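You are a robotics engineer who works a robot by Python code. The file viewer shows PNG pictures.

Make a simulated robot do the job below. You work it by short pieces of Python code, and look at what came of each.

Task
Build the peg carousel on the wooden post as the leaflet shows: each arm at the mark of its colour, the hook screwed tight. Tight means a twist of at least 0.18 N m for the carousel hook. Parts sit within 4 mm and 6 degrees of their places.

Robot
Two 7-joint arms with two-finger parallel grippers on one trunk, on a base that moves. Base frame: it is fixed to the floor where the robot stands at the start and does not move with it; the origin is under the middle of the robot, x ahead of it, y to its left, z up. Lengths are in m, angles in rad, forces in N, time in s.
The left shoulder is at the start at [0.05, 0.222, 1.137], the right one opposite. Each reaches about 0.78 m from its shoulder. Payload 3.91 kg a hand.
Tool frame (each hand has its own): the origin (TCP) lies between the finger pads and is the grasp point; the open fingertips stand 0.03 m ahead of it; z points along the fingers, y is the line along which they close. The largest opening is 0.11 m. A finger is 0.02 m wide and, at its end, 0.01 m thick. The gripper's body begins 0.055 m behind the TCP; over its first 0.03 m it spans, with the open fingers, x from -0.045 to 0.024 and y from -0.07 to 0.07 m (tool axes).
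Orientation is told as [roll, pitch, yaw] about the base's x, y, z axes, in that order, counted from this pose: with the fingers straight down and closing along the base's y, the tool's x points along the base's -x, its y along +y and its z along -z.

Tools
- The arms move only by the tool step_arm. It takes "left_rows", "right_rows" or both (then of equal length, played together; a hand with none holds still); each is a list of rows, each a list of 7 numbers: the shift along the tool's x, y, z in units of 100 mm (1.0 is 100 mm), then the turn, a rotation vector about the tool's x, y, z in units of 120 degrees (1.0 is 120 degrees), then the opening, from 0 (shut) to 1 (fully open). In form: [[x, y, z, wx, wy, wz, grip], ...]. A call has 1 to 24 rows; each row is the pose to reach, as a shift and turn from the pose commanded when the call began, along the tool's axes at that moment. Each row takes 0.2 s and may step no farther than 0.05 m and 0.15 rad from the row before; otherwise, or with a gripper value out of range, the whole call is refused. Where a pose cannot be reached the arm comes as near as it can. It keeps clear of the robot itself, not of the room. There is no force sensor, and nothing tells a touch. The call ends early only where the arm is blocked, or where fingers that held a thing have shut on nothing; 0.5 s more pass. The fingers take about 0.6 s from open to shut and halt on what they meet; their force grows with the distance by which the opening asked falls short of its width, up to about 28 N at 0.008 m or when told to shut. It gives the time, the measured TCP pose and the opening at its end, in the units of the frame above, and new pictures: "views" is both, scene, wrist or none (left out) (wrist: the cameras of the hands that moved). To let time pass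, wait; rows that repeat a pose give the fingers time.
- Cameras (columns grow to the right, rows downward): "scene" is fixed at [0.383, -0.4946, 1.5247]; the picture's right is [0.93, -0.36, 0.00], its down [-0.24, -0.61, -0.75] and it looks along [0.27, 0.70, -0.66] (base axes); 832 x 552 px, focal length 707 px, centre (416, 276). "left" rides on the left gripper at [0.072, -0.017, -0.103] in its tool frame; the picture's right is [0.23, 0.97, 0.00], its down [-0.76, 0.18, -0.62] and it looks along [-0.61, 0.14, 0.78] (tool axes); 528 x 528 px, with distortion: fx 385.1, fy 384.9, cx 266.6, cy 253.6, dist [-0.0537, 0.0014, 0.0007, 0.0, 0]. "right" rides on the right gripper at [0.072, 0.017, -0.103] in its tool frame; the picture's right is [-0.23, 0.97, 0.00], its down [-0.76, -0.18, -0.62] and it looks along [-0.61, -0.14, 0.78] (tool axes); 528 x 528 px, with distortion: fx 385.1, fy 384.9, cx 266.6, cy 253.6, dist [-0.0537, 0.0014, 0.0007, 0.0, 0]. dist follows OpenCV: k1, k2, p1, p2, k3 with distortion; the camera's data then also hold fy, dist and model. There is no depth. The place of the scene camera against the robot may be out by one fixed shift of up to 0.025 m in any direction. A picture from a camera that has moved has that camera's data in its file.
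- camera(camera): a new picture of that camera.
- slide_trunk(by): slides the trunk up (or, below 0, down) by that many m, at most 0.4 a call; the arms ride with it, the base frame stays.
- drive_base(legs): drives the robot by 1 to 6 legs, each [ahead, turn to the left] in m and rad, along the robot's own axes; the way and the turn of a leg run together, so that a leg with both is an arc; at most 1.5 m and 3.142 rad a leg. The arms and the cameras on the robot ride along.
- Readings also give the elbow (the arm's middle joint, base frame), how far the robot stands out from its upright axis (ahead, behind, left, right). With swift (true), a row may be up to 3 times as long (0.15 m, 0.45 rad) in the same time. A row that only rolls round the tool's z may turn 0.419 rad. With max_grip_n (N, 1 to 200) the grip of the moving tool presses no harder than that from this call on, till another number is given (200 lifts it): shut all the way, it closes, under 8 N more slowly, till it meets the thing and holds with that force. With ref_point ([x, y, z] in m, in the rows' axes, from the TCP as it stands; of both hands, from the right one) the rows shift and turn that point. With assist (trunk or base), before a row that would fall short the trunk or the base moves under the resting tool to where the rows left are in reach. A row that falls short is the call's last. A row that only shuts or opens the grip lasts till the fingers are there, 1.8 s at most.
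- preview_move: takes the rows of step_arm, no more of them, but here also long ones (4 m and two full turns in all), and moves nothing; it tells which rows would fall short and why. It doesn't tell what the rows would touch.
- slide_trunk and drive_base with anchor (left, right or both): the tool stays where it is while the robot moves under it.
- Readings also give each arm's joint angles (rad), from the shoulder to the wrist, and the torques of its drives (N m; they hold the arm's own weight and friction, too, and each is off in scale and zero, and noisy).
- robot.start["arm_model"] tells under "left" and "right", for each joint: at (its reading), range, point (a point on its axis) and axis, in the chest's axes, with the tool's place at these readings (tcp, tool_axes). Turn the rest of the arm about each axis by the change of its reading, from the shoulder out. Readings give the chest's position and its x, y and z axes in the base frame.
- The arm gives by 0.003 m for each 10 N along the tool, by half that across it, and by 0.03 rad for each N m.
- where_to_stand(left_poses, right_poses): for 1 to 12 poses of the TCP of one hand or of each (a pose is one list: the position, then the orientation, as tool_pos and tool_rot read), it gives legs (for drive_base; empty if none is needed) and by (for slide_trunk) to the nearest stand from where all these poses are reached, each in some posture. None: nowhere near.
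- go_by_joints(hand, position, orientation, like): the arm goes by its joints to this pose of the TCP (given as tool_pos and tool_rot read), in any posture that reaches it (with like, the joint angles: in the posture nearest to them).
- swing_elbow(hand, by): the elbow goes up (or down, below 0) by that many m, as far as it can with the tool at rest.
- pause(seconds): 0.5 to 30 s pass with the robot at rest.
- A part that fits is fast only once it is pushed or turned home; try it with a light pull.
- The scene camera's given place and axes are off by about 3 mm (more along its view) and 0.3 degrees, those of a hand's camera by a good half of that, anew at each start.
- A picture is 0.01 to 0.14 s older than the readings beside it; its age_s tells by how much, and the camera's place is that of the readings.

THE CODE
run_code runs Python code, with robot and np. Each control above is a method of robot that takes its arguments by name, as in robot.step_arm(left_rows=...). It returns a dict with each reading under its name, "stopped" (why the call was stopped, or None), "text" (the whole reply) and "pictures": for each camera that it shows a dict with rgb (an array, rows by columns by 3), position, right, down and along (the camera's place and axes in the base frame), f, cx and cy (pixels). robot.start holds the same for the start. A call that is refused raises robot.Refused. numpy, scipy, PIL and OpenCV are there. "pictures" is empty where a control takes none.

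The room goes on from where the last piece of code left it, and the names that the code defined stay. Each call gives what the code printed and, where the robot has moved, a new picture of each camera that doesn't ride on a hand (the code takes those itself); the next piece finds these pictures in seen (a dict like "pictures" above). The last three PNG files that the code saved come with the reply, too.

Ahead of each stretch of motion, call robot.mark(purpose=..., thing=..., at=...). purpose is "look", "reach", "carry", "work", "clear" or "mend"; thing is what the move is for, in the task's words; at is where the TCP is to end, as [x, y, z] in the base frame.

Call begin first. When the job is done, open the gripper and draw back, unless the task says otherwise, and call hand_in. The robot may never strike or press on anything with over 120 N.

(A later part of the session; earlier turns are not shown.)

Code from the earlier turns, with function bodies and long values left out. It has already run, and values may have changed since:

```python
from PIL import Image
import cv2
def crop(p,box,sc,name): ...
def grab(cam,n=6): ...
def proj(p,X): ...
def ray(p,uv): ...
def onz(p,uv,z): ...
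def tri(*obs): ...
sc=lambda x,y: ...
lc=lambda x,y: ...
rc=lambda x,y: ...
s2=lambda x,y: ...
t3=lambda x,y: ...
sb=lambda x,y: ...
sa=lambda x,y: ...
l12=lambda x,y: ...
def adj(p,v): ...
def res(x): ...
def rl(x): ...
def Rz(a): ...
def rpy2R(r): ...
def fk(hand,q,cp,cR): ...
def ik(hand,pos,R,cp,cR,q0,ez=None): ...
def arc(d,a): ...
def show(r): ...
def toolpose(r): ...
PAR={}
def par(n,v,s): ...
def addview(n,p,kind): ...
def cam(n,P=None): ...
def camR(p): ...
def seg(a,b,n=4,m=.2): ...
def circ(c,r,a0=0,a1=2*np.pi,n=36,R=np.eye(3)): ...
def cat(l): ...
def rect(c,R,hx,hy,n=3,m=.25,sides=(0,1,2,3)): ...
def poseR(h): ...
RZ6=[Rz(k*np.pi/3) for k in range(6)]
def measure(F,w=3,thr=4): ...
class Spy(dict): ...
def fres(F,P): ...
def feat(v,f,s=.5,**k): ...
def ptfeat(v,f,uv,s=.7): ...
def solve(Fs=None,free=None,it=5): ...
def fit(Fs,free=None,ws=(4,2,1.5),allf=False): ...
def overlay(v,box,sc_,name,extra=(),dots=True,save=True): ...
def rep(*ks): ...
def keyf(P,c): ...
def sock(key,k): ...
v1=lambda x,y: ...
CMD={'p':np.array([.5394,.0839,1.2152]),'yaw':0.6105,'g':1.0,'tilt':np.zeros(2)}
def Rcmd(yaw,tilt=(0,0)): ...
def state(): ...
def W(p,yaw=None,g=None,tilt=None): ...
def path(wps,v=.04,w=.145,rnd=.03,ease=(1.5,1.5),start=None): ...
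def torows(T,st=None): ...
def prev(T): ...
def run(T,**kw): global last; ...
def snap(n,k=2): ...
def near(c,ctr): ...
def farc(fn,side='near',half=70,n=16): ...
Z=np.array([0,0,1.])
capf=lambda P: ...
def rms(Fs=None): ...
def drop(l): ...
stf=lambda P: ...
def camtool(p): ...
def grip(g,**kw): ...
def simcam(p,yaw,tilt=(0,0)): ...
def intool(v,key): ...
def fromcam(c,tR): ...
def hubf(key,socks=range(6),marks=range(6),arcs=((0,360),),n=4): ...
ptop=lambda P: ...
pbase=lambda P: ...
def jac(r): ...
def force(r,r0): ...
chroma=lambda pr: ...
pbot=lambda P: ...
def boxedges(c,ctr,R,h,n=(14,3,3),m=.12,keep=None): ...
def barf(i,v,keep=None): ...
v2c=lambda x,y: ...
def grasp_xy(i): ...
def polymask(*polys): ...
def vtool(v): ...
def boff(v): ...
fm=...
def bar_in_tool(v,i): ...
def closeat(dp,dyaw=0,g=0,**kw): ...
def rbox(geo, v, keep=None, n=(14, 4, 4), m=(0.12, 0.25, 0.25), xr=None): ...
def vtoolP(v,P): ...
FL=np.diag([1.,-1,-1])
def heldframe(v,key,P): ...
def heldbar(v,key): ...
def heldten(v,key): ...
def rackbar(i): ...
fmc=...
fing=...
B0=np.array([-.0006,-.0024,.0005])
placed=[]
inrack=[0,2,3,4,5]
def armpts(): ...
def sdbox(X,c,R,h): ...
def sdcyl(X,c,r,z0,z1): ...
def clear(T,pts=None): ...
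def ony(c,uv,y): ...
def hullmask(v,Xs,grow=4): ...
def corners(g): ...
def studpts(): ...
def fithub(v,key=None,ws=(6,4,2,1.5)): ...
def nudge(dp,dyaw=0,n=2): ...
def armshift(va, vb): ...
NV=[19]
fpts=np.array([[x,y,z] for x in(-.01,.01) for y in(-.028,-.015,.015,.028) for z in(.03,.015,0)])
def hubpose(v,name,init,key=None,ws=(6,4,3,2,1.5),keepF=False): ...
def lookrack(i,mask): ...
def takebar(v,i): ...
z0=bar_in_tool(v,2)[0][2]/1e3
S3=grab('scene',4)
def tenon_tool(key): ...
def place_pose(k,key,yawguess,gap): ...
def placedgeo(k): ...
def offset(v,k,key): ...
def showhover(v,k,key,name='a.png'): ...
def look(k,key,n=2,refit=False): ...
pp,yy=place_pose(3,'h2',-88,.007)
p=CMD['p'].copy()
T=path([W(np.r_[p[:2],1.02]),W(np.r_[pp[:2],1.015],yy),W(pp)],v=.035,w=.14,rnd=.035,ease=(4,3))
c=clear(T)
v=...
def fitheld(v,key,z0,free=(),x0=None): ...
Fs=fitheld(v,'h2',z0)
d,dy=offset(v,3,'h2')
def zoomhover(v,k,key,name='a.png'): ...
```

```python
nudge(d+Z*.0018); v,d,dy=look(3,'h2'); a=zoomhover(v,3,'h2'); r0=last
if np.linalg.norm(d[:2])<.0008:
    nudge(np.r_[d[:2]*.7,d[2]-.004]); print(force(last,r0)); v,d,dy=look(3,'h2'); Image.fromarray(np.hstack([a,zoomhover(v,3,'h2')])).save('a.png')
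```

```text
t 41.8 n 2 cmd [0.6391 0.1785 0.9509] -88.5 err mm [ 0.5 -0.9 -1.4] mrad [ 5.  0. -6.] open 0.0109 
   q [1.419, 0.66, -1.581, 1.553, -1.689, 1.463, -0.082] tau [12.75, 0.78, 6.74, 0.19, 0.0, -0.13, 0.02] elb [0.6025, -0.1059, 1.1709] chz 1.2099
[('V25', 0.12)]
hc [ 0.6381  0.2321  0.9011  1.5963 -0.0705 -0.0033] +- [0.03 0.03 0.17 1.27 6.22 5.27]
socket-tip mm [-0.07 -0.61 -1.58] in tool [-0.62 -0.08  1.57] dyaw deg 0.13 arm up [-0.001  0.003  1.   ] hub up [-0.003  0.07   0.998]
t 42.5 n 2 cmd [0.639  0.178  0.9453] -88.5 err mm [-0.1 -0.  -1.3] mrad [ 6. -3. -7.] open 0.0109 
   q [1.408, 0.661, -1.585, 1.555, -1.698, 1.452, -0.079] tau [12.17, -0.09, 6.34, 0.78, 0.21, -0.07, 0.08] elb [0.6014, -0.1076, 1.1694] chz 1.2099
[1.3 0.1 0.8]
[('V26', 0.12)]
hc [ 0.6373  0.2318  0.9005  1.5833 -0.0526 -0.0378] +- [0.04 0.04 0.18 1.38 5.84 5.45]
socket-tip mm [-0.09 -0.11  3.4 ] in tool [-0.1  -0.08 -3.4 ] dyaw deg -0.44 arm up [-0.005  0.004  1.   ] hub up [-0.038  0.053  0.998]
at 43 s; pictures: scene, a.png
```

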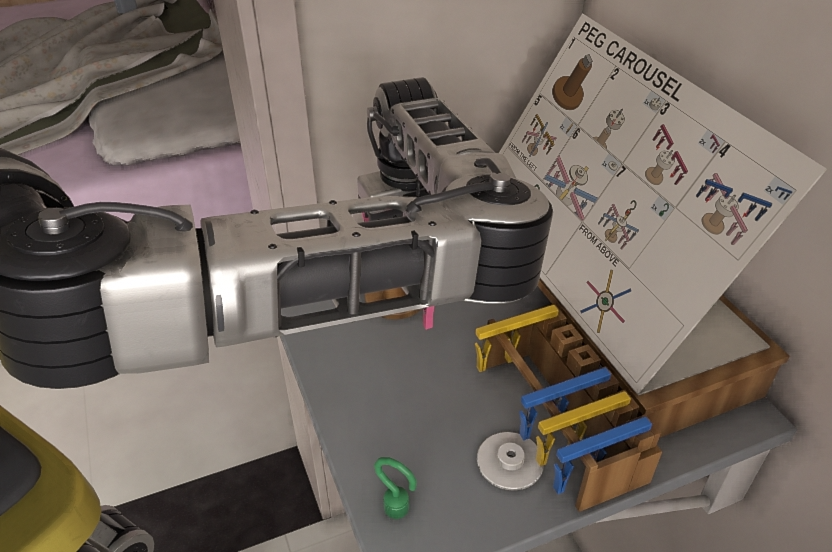

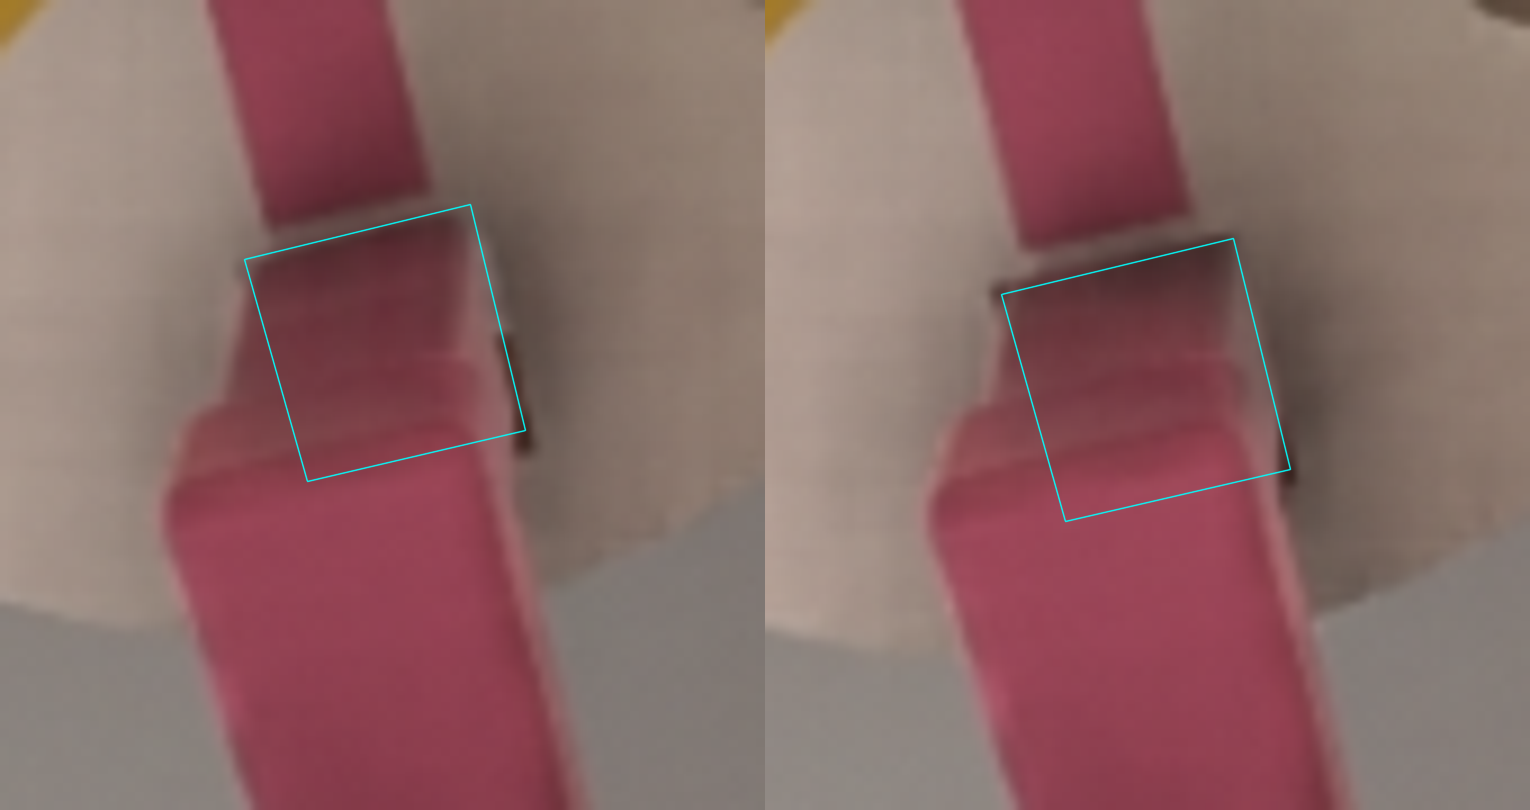

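```python
def slide(dp,n=5):
    k=state(); T=np.array([k]*n); s=(np.arange(1,n+1)/n); T[:,:2]+=np.minimum(1,s*1.6)[:,None]*dp[:2]; T[:,2]+=dp[2]*(1-(1-s)**1.3); return run(T)
robot.mark(purpose='work',thing='pink arm',at=[.6397,.1773,.925])
slide(np.array([.0007,-.0007,.9262-CMD['p'][2]]),6); print(force(last,r0)); v,d,dy=look(3,'h2')
```

```text
t 43.9 n 6 cmd [0.6397 0.1773 0.9262] -88.5 err mm [ 0.5 -0.5  0.9] mrad [ 4.  0. -5.] open 0.0109 
   q [1.377, 0.654, -1.597, 1.534, -1.719, 1.419, -0.089] tau [12.07, 0.66, 6.17, 0.61, -0.09, -0.25, 0.05] elb [0.5999, -0.1067, 1.1608] chz 1.2099
[-0.2 -0.6  2.1]
[('V27', 0.12)]
hc [ 0.6373  0.2314  0.8988  1.5874  0.006  -0.0004] +- [0.03 0.03 0.12 1.09 4.11 3.57]
socket-tip mm [-0.17 -0.46 18.53] in tool [ -0.36  -0.17 -18.54] dyaw deg -0.39 arm up [-0.003  0.002  1.   ] hub up [-0.    -0.006  1.   ]
at 44 s; pictures: scene, a.png
```

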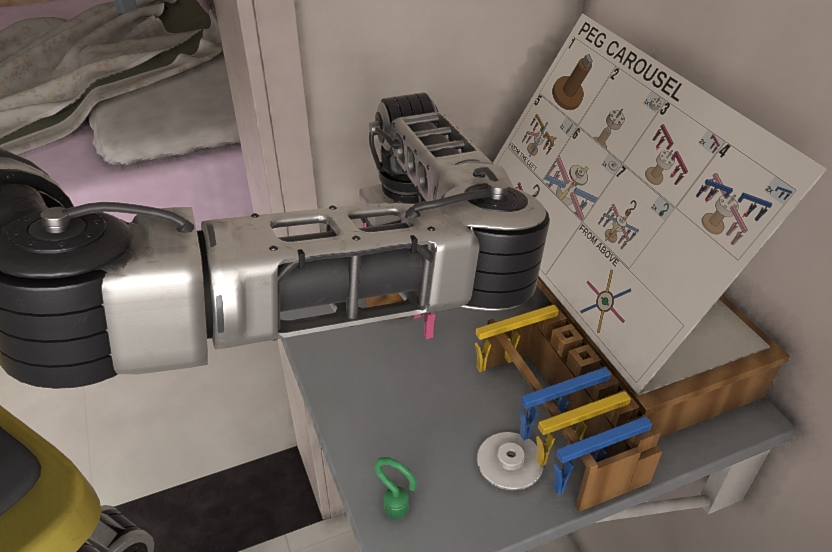

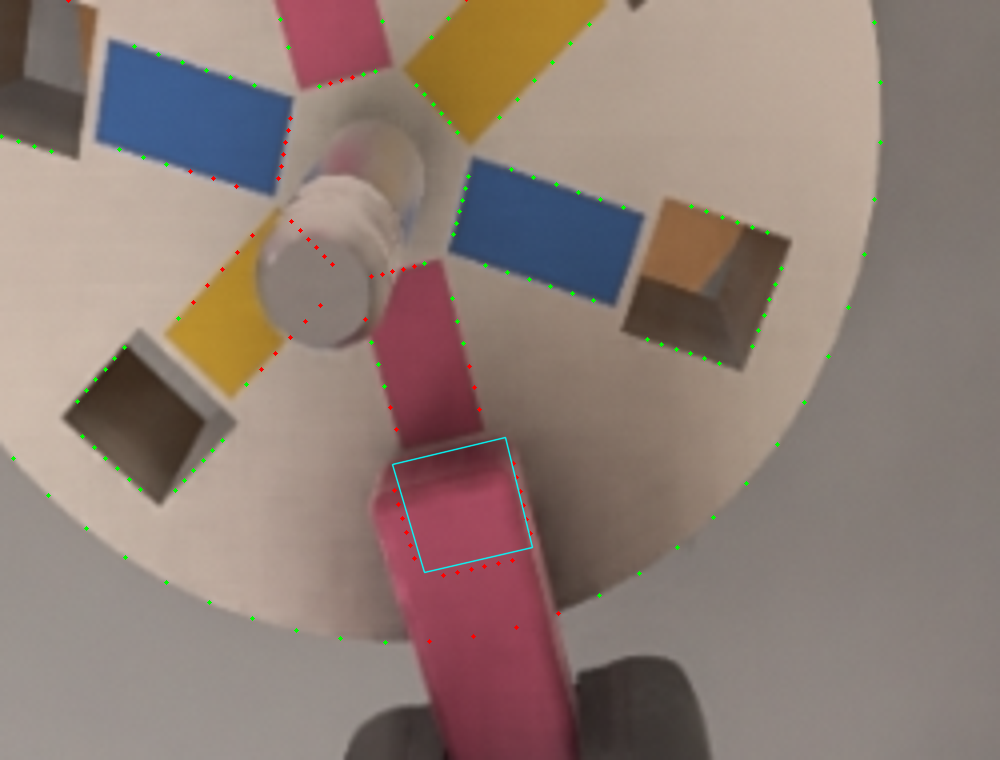

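```python
B1=np.array([-.0021,-.0029,.0008])
def release_and_next(k,i,name0,name1):
    p=CMD['p'].copy(); robot.mark(purpose='clear',thing=name0,at=[*map(float,p[:2]),.99]); grip(.27); placed.append(k)
    g=grasp_xy(i)-B1[:2]-np.array([.0008,0])
    T=path([W(np.r_[p[:2],.995]),W(np.r_[g,.98],.0245-np.pi),W(np.r_[g,.937])],v=.04,rnd=.03,ease=(1.5,2)); c=clear(T,fpts); pv=prev(T); print(pv,c)
    assert min(c.values())>=5 and 'every' in pv
    robot.mark(purpose='reach',thing=name1,at=[*map(float,g),.913]); run(T); return lookrack(i,fm)
v=release_and_next(3,3,'pink arm','blue arm')
```

```text
t 44.5 n 1 cmd [0.6397 0.1773 0.9262] -88.5 err mm [-0.1 -1.3 -0.2] mrad [ 6.  0. -5.] open 0.0296 
   q [1.375, 0.654, -1.597, 1.534, -1.721, 1.415, -0.089] tau [13.05, 0.34, 6.73, 0.19, 0.08, 0.0, 0.07] elb [0.5999, -0.1067, 1.1608] chz 1.2099
every row is in reach {'hub': 9, 'stud': 45, 'wall': 199, 'leaf': 60, 'arm0': 67, 'arm3': 8, 'rack0': 60, 'rack3': 15, 'rack4': 13, 'rack5': 44}
t 47.9 n 15 cmd [ 0.7578 -0.0679  0.937 ] -178.6 err mm [-0.4 -1.7 -0.4] mrad [ 4. -2.  0.] open 0.0296 
   q [1.34, 1.23, -1.548, 1.471, -1.627, 1.368, 0.831] tau [9.16, 2.31, 5.94, 0.0, -0.04, -0.13, 0.06] elb [0.5543, -0.268, 1.1844] chz 1.2104
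[('V28', 0.13), ('V28', 0.13), ('V28', 0.13)]
boff [-2.2 -2.1 -0.2] bar (array([35.8786,  0.985 , 41.2664]), array([-74.1211,   0.7106,  41.1967]))
at 48 s; pictures: scene, a.png
```

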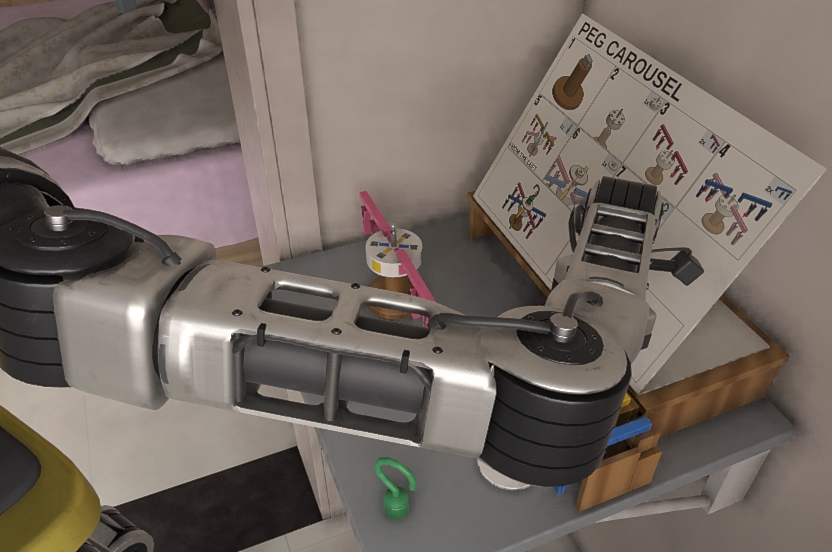

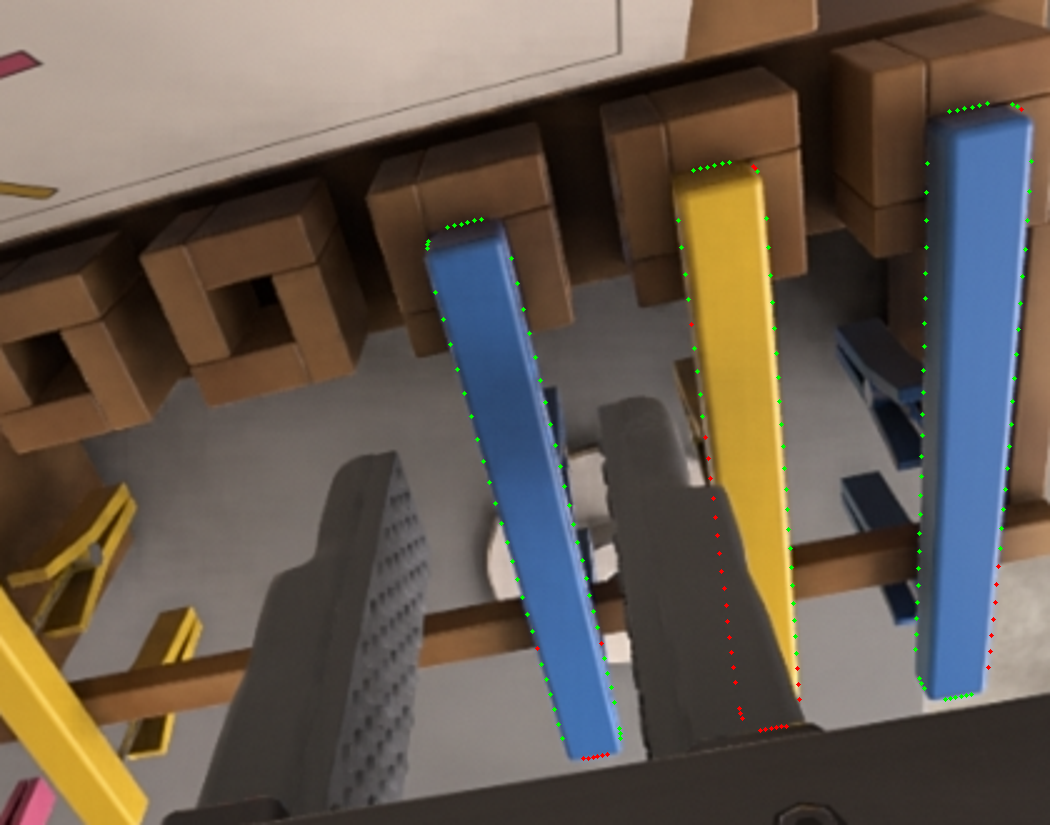

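```python
def scenehub():
    n='S%d'%NV[0]; NV[0]+=1; addview(n,grab('scene',3),'S'); hubpose(n,'hs',PAR['hc'],ws=(2,1.5)); return n
scenehub()
v=takebar(v,3); z0=bar_in_tool(v,3)[0][2]/1e3
par('h3',[bar_in_tool(v,3)[0][0]/1e3-.0002,.0002,z0,0,0,0],.001)
par('hc',np.r_[PAR['hub'][:3],1.59,0,0],.01)
def carry(k,key,yawguess,name,zt=1.03,via=()):
    pp,yy=place_pose(k,key,yawguess,.007); p=CMD['p'].copy()
    T=path([W(np.r_[p[:2],zt])]+list(via)+[W(np.r_[pp[:2],zt],yy),W(pp)],v=.037,w=.145,rnd=.035,ease=(4,3)); c=clear(T); pv=prev(T); print(pv,c,len(T),pp)
    assert min(c.values())>=6 and 'every' in pv
    robot.mark(purpose='carry',thing=name,at=[*map(float,pp[:2]),.927]); run(T); v,d,dy=look(k,key,3,True); zoomhover(v,k,key,'b.png'); return v,d,dy
v,d,dy=carry(1,'h3',-208,'blue arm')
```

```text
[('S29', 0.12)]
hs [0.6382 0.2322 0.8986 1.5872 0.0019 0.0062] +- [0.75 2.2  1.85 7.1  6.62 6.19]
t 49.7 n 5 cmd [ 0.7579 -0.0687  0.9139] -178.6 err mm [-1.5 -0.5 -1.3] mrad [ 2. -2.  2.] open 0.0105 
   q [1.293, 1.215, -1.56, 1.449, -1.637, 1.309, 0.826] tau [9.43, 2.83, 6.43, 0.34, 0.12, -0.07, 0.09] elb [0.5584, -0.2675, 1.1772] chz 1.2104
[('V30', 0.14), ('V30', 0.23)]
boff [-3.  -1.7 -1.1] bar (array([36.5972,  0.5155, 17.269 ]), array([-73.4019,   0.0904,  17.3597]))
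every row is in reach {'hub': 6, 'stud': 18, 'wall': 81, 'leaf': 17, 'arm0': 10, 'arm3': 28, 'rack0': 43, 'rack4': 26, 'rack5': 64} 19 [0.5875 0.2625 0.9517]
t 54.0 n 19 cmd [0.5875 0.2625 0.9517] -208.9 err mm [-0.5  0.7 -1.2] mrad [-0. -2. -3.] open 0.0105 
   q [1.415, 0.375, -1.573, 1.407, -1.705, 1.491, 2.152] tau [14.04, -0.21, 6.65, 0.08, 0.13, -0.03, 0.02] elb [0.5885, -0.0257, 1.1671] chz 1.2102
h3 [ 0.0358  0.0002  0.0173 -0.0021 -0.0018  0.0005] +- [0.14 0.03 0.05 0.97 4.97 0.5 ]
[('V31', 0.32), ('V31', 0.17)]
[('V31', 0.11)]
hc [ 0.6373  0.2322  0.8991  1.5877 -0.005  -0.0052] +- [0.05 0.04 0.25 1.7  7.98 7.5 ]
socket-tip mm [ 2.47 -3.45 -6.77] in tool [3.82 1.82 6.77] dyaw deg -0.08 arm up [0.002 0.002 1.   ] hub up [-0.005  0.005  1.   ]
at 54 s; pictures: scene, a.png, b.png
```

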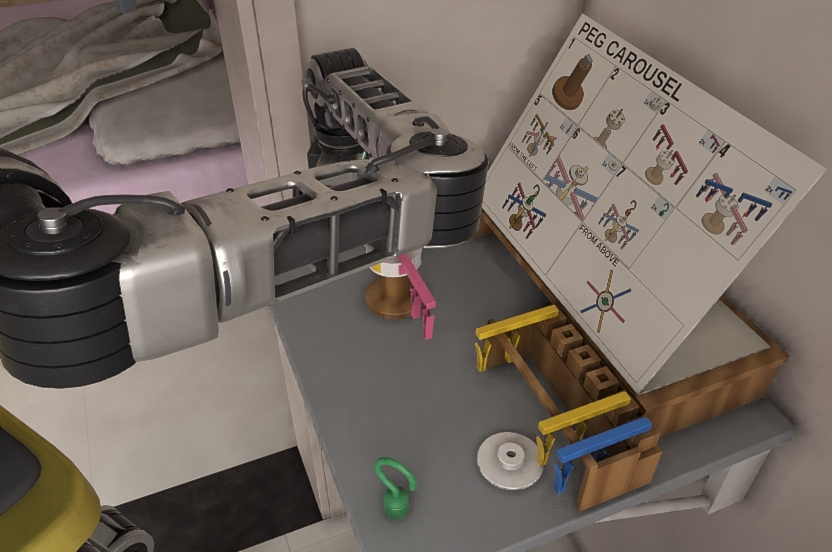

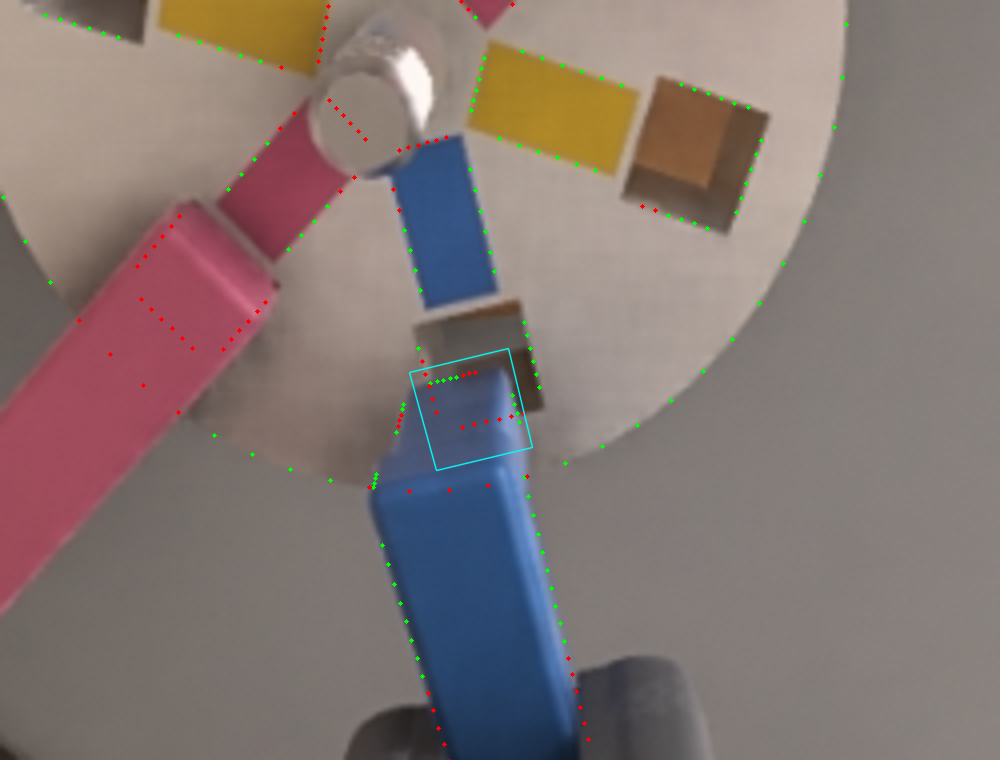

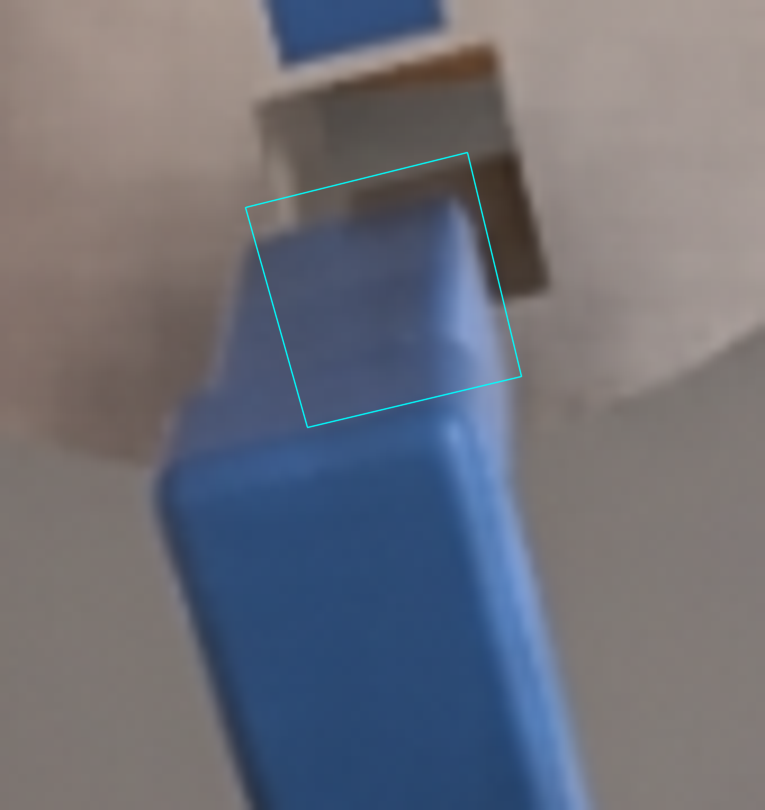

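```python
def enter(k,key,d,tol=.0008):
    global r0
    nudge(d+Z*.002); v,d,dy=look(k,key); a=zoomhover(v,k,key); r0=last
    if np.linalg.norm(d[:2])<tol:
        nudge(np.r_[d[:2]*.7,d[2]-.003]); print(force(last,r0)); v,d,dy=look(k,key); Image.fromarray(np.hstack([a,zoomhover(v,k,key)])).save('a.png')
    return v,d,dy
v,d,dy=enter(1,'h3',d)
```

```text
t 54.6 n 2 cmd [0.5899 0.2591 0.947 ] -208.9 err mm [-1.5  0.7 -0.7] mrad [ 1. -0. -1.] open 0.0105 
   q [1.407, 0.389, -1.576, 1.414, -1.71, 1.482, 2.147] tau [13.47, -0.21, 6.38, 0.22, -0.02, -0.07, 0.11] elb [0.59, -0.0312, 1.1633] chz 1.2102
[('V32', 0.11)]
hc [ 0.6383  0.2318  0.899   1.5884 -0.0032 -0.0034] +- [0.04 0.04 0.18 1.49 6.69 6.34]
socket-tip mm [ 0.32  0.57 -1.63] in tool [ 0.01 -0.65  1.63] dyaw deg -0.07 arm up [0.003 0.002 1.   ] hub up [-0.003  0.003  1.   ]
t 55.2 n 2 cmd [0.5901 0.2595 0.9423] -208.9 err mm [ 0.2  1.4 -0.4] mrad [-0. -2. -1.] open 0.0105 
   q [1.401, 0.384, -1.58, 1.405, -1.716, 1.475, 2.145] tau [13.27, 0.7, 6.17, 1.15, 0.09, -0.18, 0.12] elb [0.5891, -0.0283, 1.1623] chz 1.2102
[ 0.8 -0.3  0.5]
[('V33', 0.12)]
hc [ 0.638   0.2318  0.8983  1.5797 -0.0028 -0.0029] +- [0.04 0.03 0.18 1.45 6.18 5.64]
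socket-tip mm [ 0.05 -0.03  2.07] in tool [ 0.06  0.   -2.07] dyaw deg -0.49 arm up [0.002 0.003 1.   ] hub up [-0.003  0.003  1.   ]
at 55 s; pictures: scene, a.png
```

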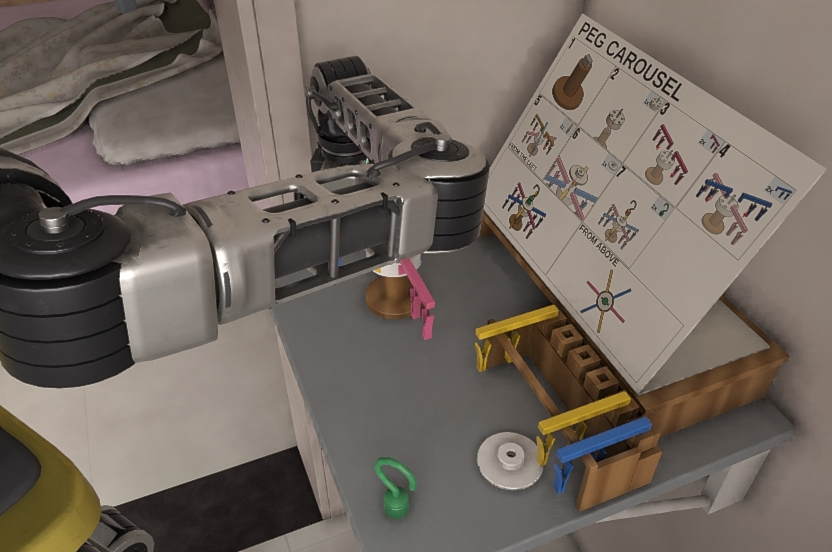

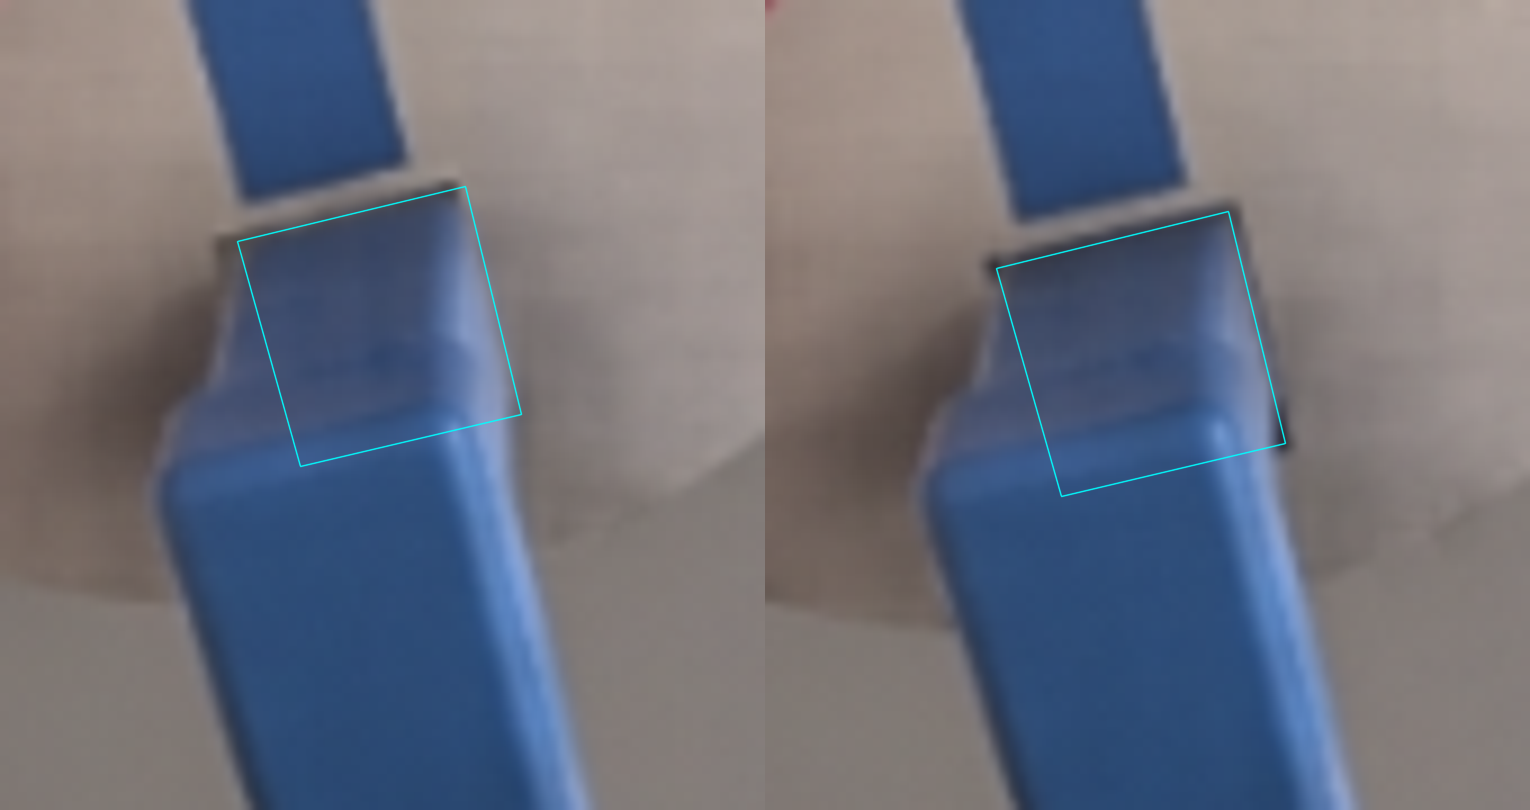

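```python
robot.mark(purpose='work',thing='blue arm',at=[*map(float,CMD['p'][:2]),.925])
slide(np.array([-.0001,-.0002,d[2]-.0185-.0018]),6); print(force(last,r0)); v,d,dy=look(1,'h3'); zoomhover(v,1,'h3','b.png')
Fs=fitheld(v,'hx',PAR['h3'][2]); drop(Fs)
if d[2]>.0178 and abs(PAR['hc'][4:]).max()<.03:
    v=release_and_next(1,5,'blue arm','blue arm'); scenehub()
```

```text
t 56.7 n 6 cmd [0.59   0.2593 0.9241] -208.9 err mm [ 0.5 -0.1  1.7] mrad [-1. -4. -3.] open 0.0105 
   q [1.375, 0.382, -1.593, 1.391, -1.737, 1.447, 2.14] tau [11.97, -0.41, 5.12, 0.56, -0.13, -0.09, 0.07] elb [0.5877, -0.0291, 1.1555] chz 1.2103
[-0.2 -0.2  3.9]
[('V34', 0.12)]
hc [ 0.6376  0.2312  0.8986  1.5908 -0.0065 -0.0094] +- [0.03 0.03 0.13 1.27 4.91 4.2 ]
socket-tip mm [-0.39  0.54 18.15] in tool [ -0.51  -0.31 -18.15] dyaw deg 0.24 arm up [-0.002  0.002  1.   ] hub up [-0.009  0.007  1.   ]
hx [ 0.0354  0.0002  0.0173 -0.0017 -0.0057  0.0005] +- [0.15 0.03 0.05 0.99 5.13 0.5 ]
[('V34', 0.27), ('V34', 0.34)]
t 57.4 n 1 cmd [0.59   0.2593 0.9241] -208.9 err mm [ 1.   0.6 -0.4] mrad [ 2.  3. -4.] open 0.0298 
   q [1.37, 0.382, -1.592, 1.388, -1.735, 1.442, 2.135] tau [13.55, 0.47, 6.91, 0.81, 0.1, -0.05, 0.06] elb [0.5863, -0.026, 1.1543] chz 1.2102
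every row is in reach {'hub': 6, 'stud': 29, 'wall': 99, 'leaf': 60, 'arm0': 18, 'arm3': 49, 'arm1': 7, 'rack0': 61, 'rack4': 12, 'rack5': 15}
t 61.0 n 16 cmd [ 0.7596 -0.1439  0.937 ] -178.6 err mm [-0.5 -1.4 -1.8] mrad [7. 4. 2.] open 0.0298 
   q [1.271, 1.396, -1.494, 1.47, -1.595, 1.344, 0.656] tau [7.51, 3.6, 6.39, 0.31, -0.08, -0.16, 0.11] elb [0.5305, -0.3071, 1.1906] chz 1.2102
[('V35', 0.37), ('V35', 0.14)]
boff [-3.2 -3.1 -0.3] bar (array([36.9381,  0.0875, 41.1551]), array([-73.0611,  -0.3291,  41.2212]))
[('S36', 0.12)]
hs [0.6385 0.2314 0.8989 1.5928 0.0015 0.0054] +- [1.03 2.85 2.41 7.89 8.4  7.79]
at 61 s; pictures: scene, b.png, a.png
```

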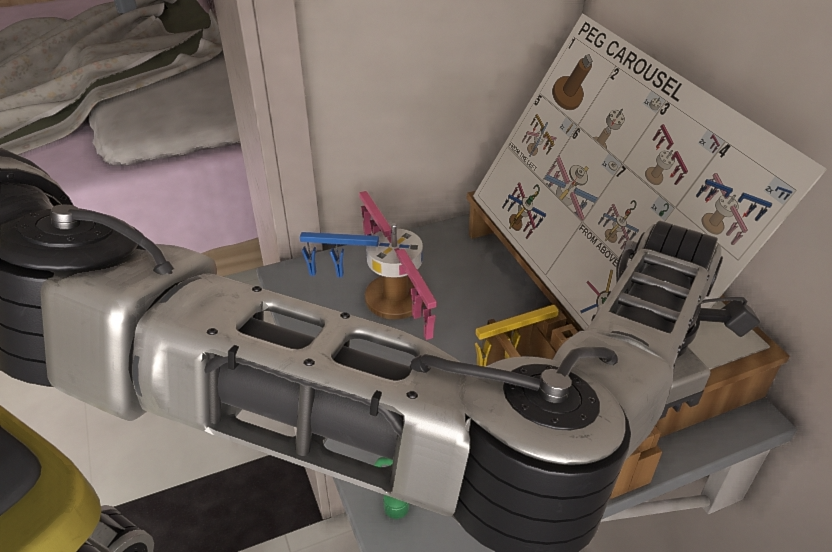

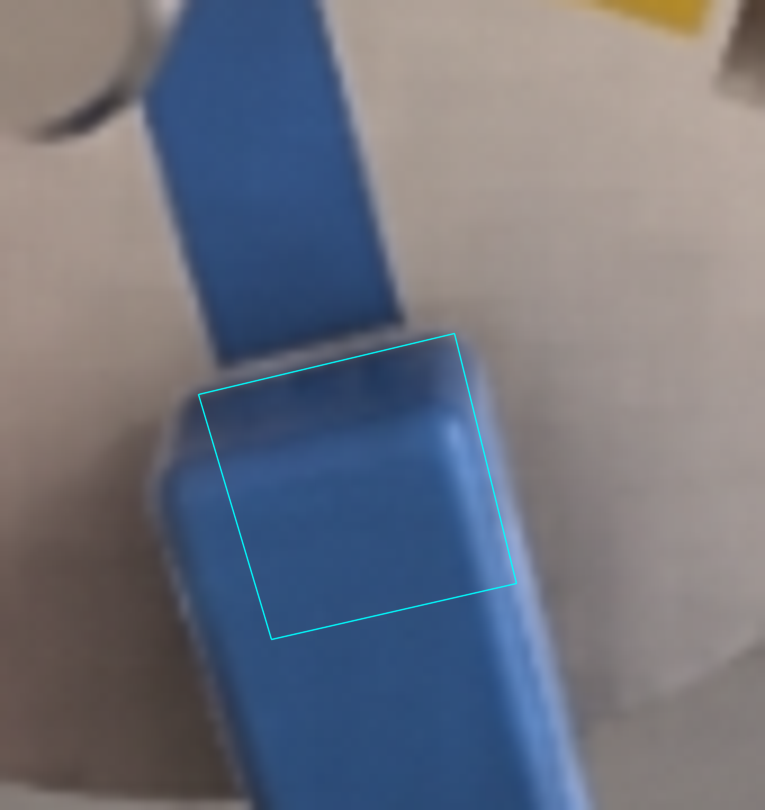

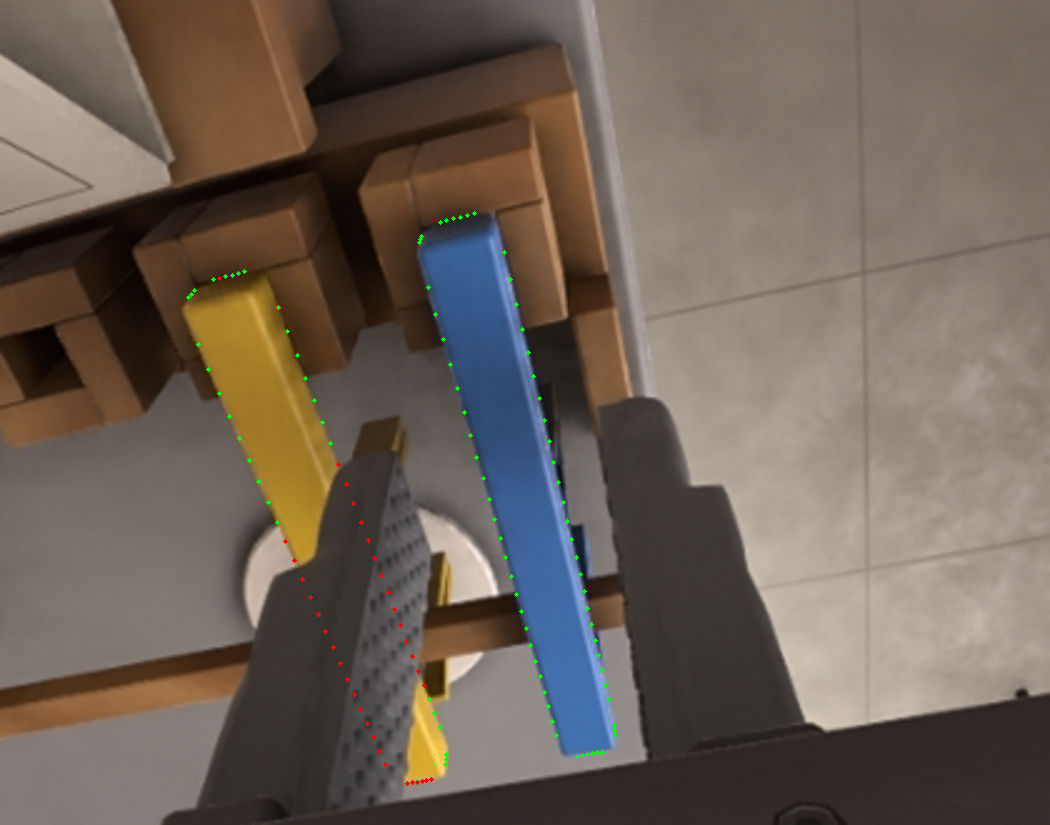

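```python
cS=cam('S0'); f=onz(cS,(465+685/6,295+1297/6),.802); top=ony(cS,(465+900/6,295+1000/6),f[1]+.001); print(f,top)
assert top[2]<.880
v=takebar(v,5); z0=bar_in_tool(v,5)[0][2]/1e3
par('h4',[bar_in_tool(v,5)[0][0]/1e3-.0004,.0002,z0,0,0,0],.001)
par('hc',[.6378,.2316,.8989,1.592,0,0],.01); B0=np.array([-.0012,-.0012,0])
v,d,dy=carry(4,'h4',-28,'blue arm',zt=1.02)
```

```text
[ 0.708  -0.1696  0.802 ] [ 0.7388 -0.1686  0.8781]
t 62.8 n 5 cmd [ 0.7607 -0.1438  0.914 ] -178.6 err mm [-0.6 -0.9 -1.1] mrad [6. 4. 0.] open 0.0112 
   q [1.304, 1.368, -1.607, 1.435, -1.581, 1.269, 0.654] tau [7.83, 2.86, 6.3, 0.3, 0.33, -0.25, 0.09] elb [0.5361, -0.3002, 1.1889] chz 1.21
[('V37', 0.23)]
boff [-2.5 -2.5  0.1] bar (array([35.1329,  0.7444, 18.4793]), array([-74.8661,   0.4332,  18.8296]))
every row is in reach {'hub': 7, 'stud': 17, 'wall': 158, 'leaf': 17, 'arm0': 30, 'arm3': 10, 'arm1': 41, 'rack0': 32, 'rack4': 22} 26 [0.6885 0.2054 0.9533]
t 68.8 n 26 cmd [0.6885 0.2054 0.9533] -28.8 err mm [ 0.1  0.6 -0.6] mrad [ 0. -1. -3.] open 0.0111 
   q [1.415, 0.525, -1.536, 1.236, -1.686, 1.485, -1.312] tau [14.07, 1.37, 6.3, 0.63, 0.04, -0.09, 0.1] elb [0.6009, -0.0676, 1.169] chz 1.2098
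h4 [ 0.0348  0.0002  0.0185 -0.0022 -0.003   0.0006] +- [0.14 0.04 0.05 0.98 4.96 0.5 ]
[('V38', 0.37), ('V38', 0.16)]
[('V38', 0.12)]
hc [0.6375 0.2305 0.8989 1.5916 0.0033 0.0016] +- [0.04 0.04 0.19 1.66 6.87 6.17]
socket-tip mm [-1.2  -1.59 -7.09] in tool [ 0.3  -1.99  7.08] dyaw deg 0.1 arm up [-0.006 -0.002  1.   ] hub up [ 0.002 -0.003  1.   ]
at 69 s; pictures: scene, a.png, b.png
```

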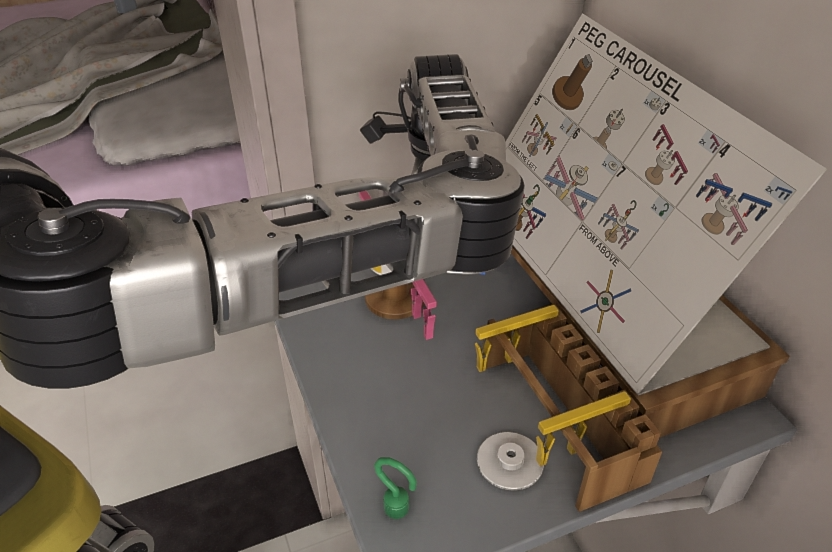

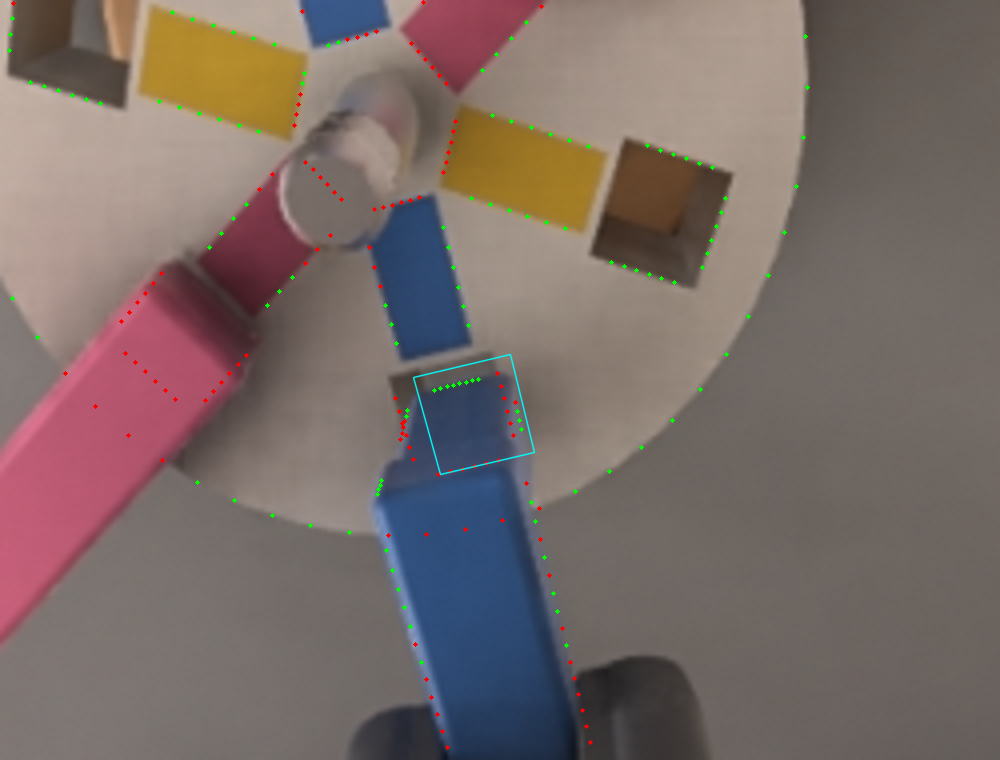

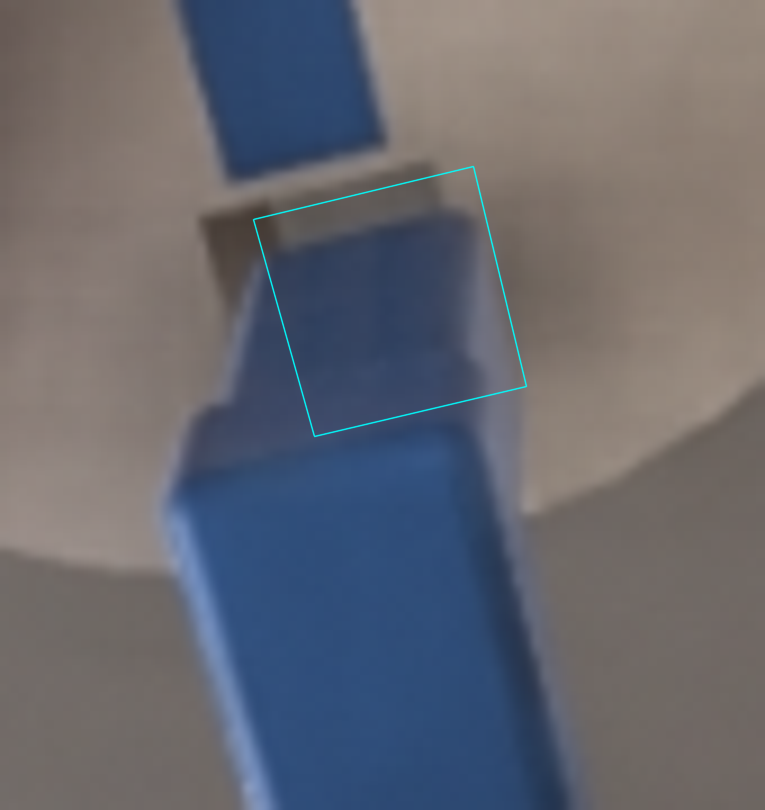

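```python
def fitheld(v,key,z0,free=(),x0=None):
    par(key,[PAR[key][0] if key in PAR else .0355,.00025,z0,-.002,-.005,.0005],[.003,.0004,.00005,.001,.006,.0005])
    Fs=[feat(v,rbox(heldbar(v,key),v,keep=lambda ax,u:u[0]>.45 and not(ax==1 and u[2]<0),n=(60,4,4),m=(.03,.25,.3)),mask=fing),feat(v,rbox(heldten(v,key),v,keep=lambda ax,u:u[2]<.5 and u[0]>-.3,n=(6,8,8),m=(.2,.2,.12)))]
    fit(Fs,free=[key]+list(free),ws=(2,1.5,1.5,1.)); rep(key); rms(Fs); return Fs
Fs=fitheld(v,'h4',z0); d,dy=offset(v,4,'h4'); zoomhover(v,4,'h4','b.png'); drop(Fs)
assert 0<PAR['h4'][1]<.0008
v,d,dy=enter(4,'h4',d)
```

```text
h4 [ 0.0348  0.0002  0.0185 -0.0022 -0.001   0.0006] +- [0.15 0.05 0.05 0.99 5.19 0.5 ]
[('V38', 0.31), ('V38', 0.19)]
socket-tip mm [-1.18 -1.54 -7.07] in tool [ 0.31 -1.93  7.07] dyaw deg 0.09 arm up [-0.004 -0.003  1.   ] hub up [ 0.002 -0.003  1.   ]
t 69.4 n 2 cmd [0.6874 0.2038 0.9482] -28.8 err mm [ 0.7 -0.2 -0.3] mrad [ 0. -1. -3.] open 0.0111 
   q [1.424, 0.534, -1.571, 1.25, -1.67, 1.459, -1.306] tau [13.53, 1.11, 6.44, 0.22, 0.11, -0.09, 0.04] elb [0.6005, -0.0691, 1.1694] chz 1.2092
[('V39', 0.12)]
hc [0.638  0.2308 0.8979 1.5919 0.006  0.0055] +- [0.04 0.03 0.18 1.47 6.38 5.62]
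socket-tip mm [ 0.37  1.04 -2.04] in tool [0.18 1.08 2.04] dyaw deg 0.11 arm up [-0.003 -0.004  1.   ] hub up [ 0.005 -0.006  1.   ]
at 69 s; pictures: scene, b.png, a.png
```

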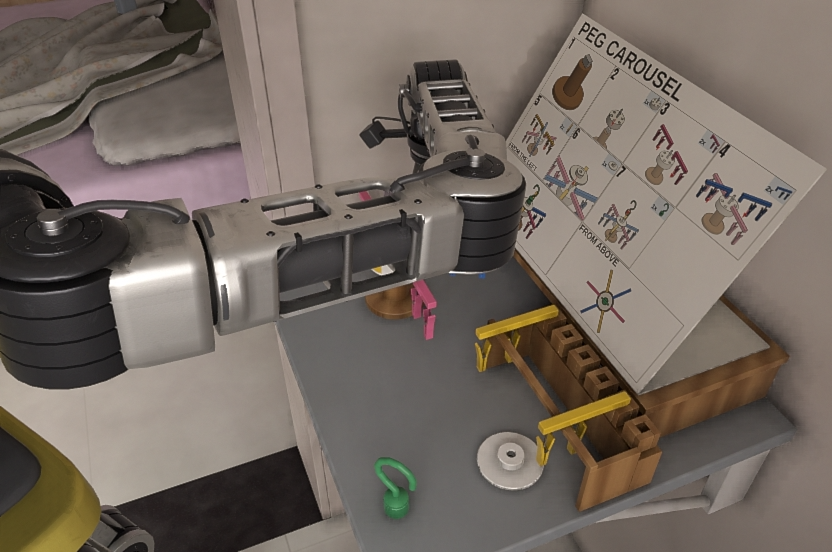

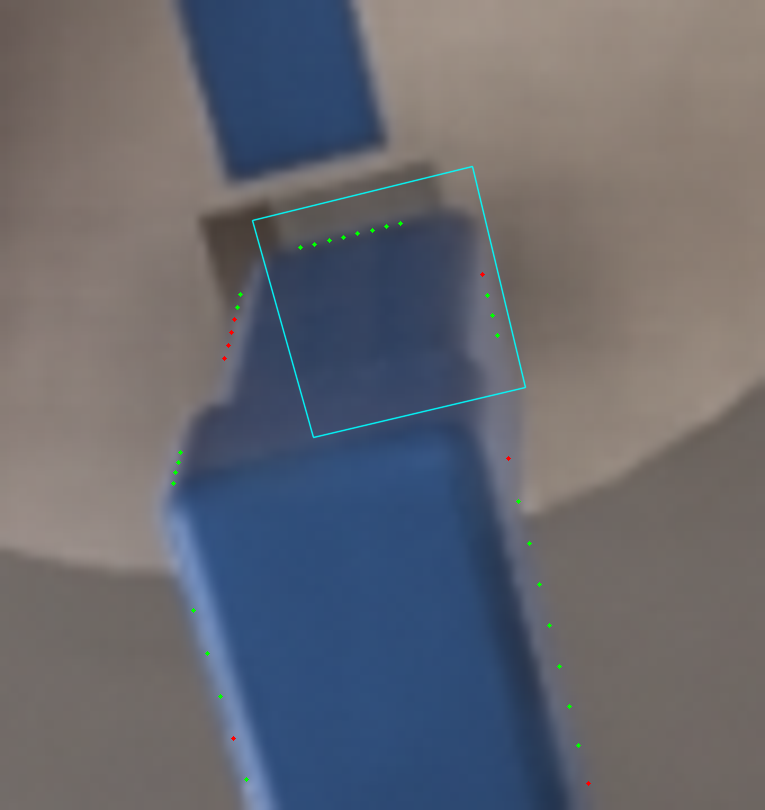

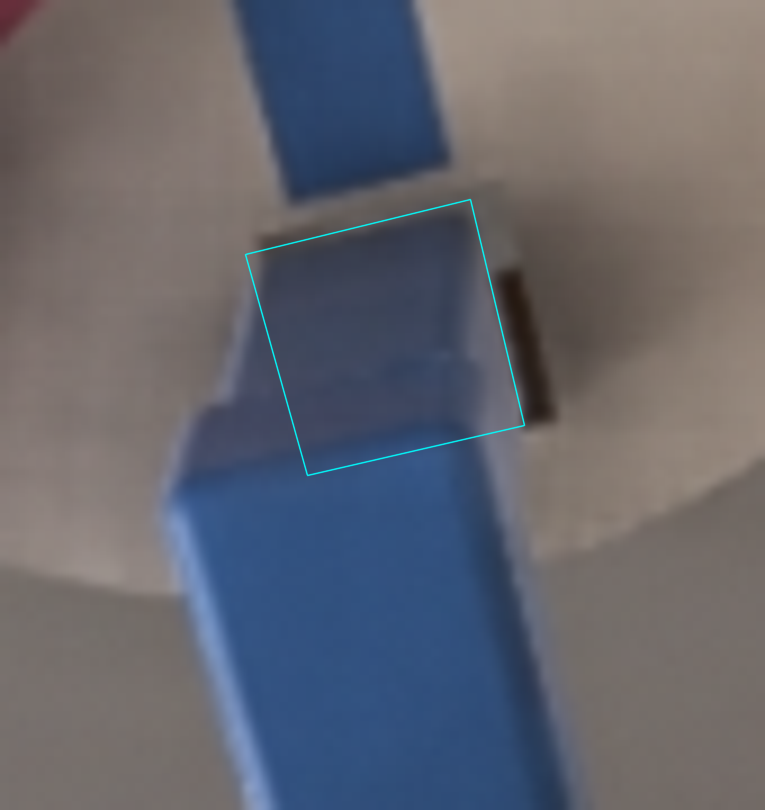

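```python
r0=last
k=state(); T=np.array([k,k,k]); T[:,:2]+=d[:2]*.65; T[:,2]+=[-.001,-.003,d[2]-.003]; run(T); print(force(last,r0)); v,d,dy=look(4,'h4'); zoomhover(v,4,'h4')
```

```text
t 70.3 n 3 cmd [0.6876 0.2045 0.9432] -28.8 err mm [-0.2 -0.3 -0.1] mrad [ 1. -0. -3.] open 0.0111 
   q [1.415, 0.532, -1.573, 1.243, -1.674, 1.45, -1.307] tau [13.79, 0.62, 5.99, 0.24, 0.01, -0.03, 0.03] elb [0.5995, -0.0694, 1.1675] chz 1.2092
[-0.3  0.3  0.5]
[('V40', 0.11)]
hc [0.637  0.2316 0.8989 1.5846 0.0021 0.0023] +- [0.03 0.03 0.16 1.42 5.58 5.25]
socket-tip mm [-0.04  0.52  3.09] in tool [ 0.28  0.44 -3.09] dyaw deg -0.32 arm up [-0.003 -0.002  1.   ] hub up [ 0.002 -0.002  1.   ]
at 70 s; pictures: scene, a.png
```

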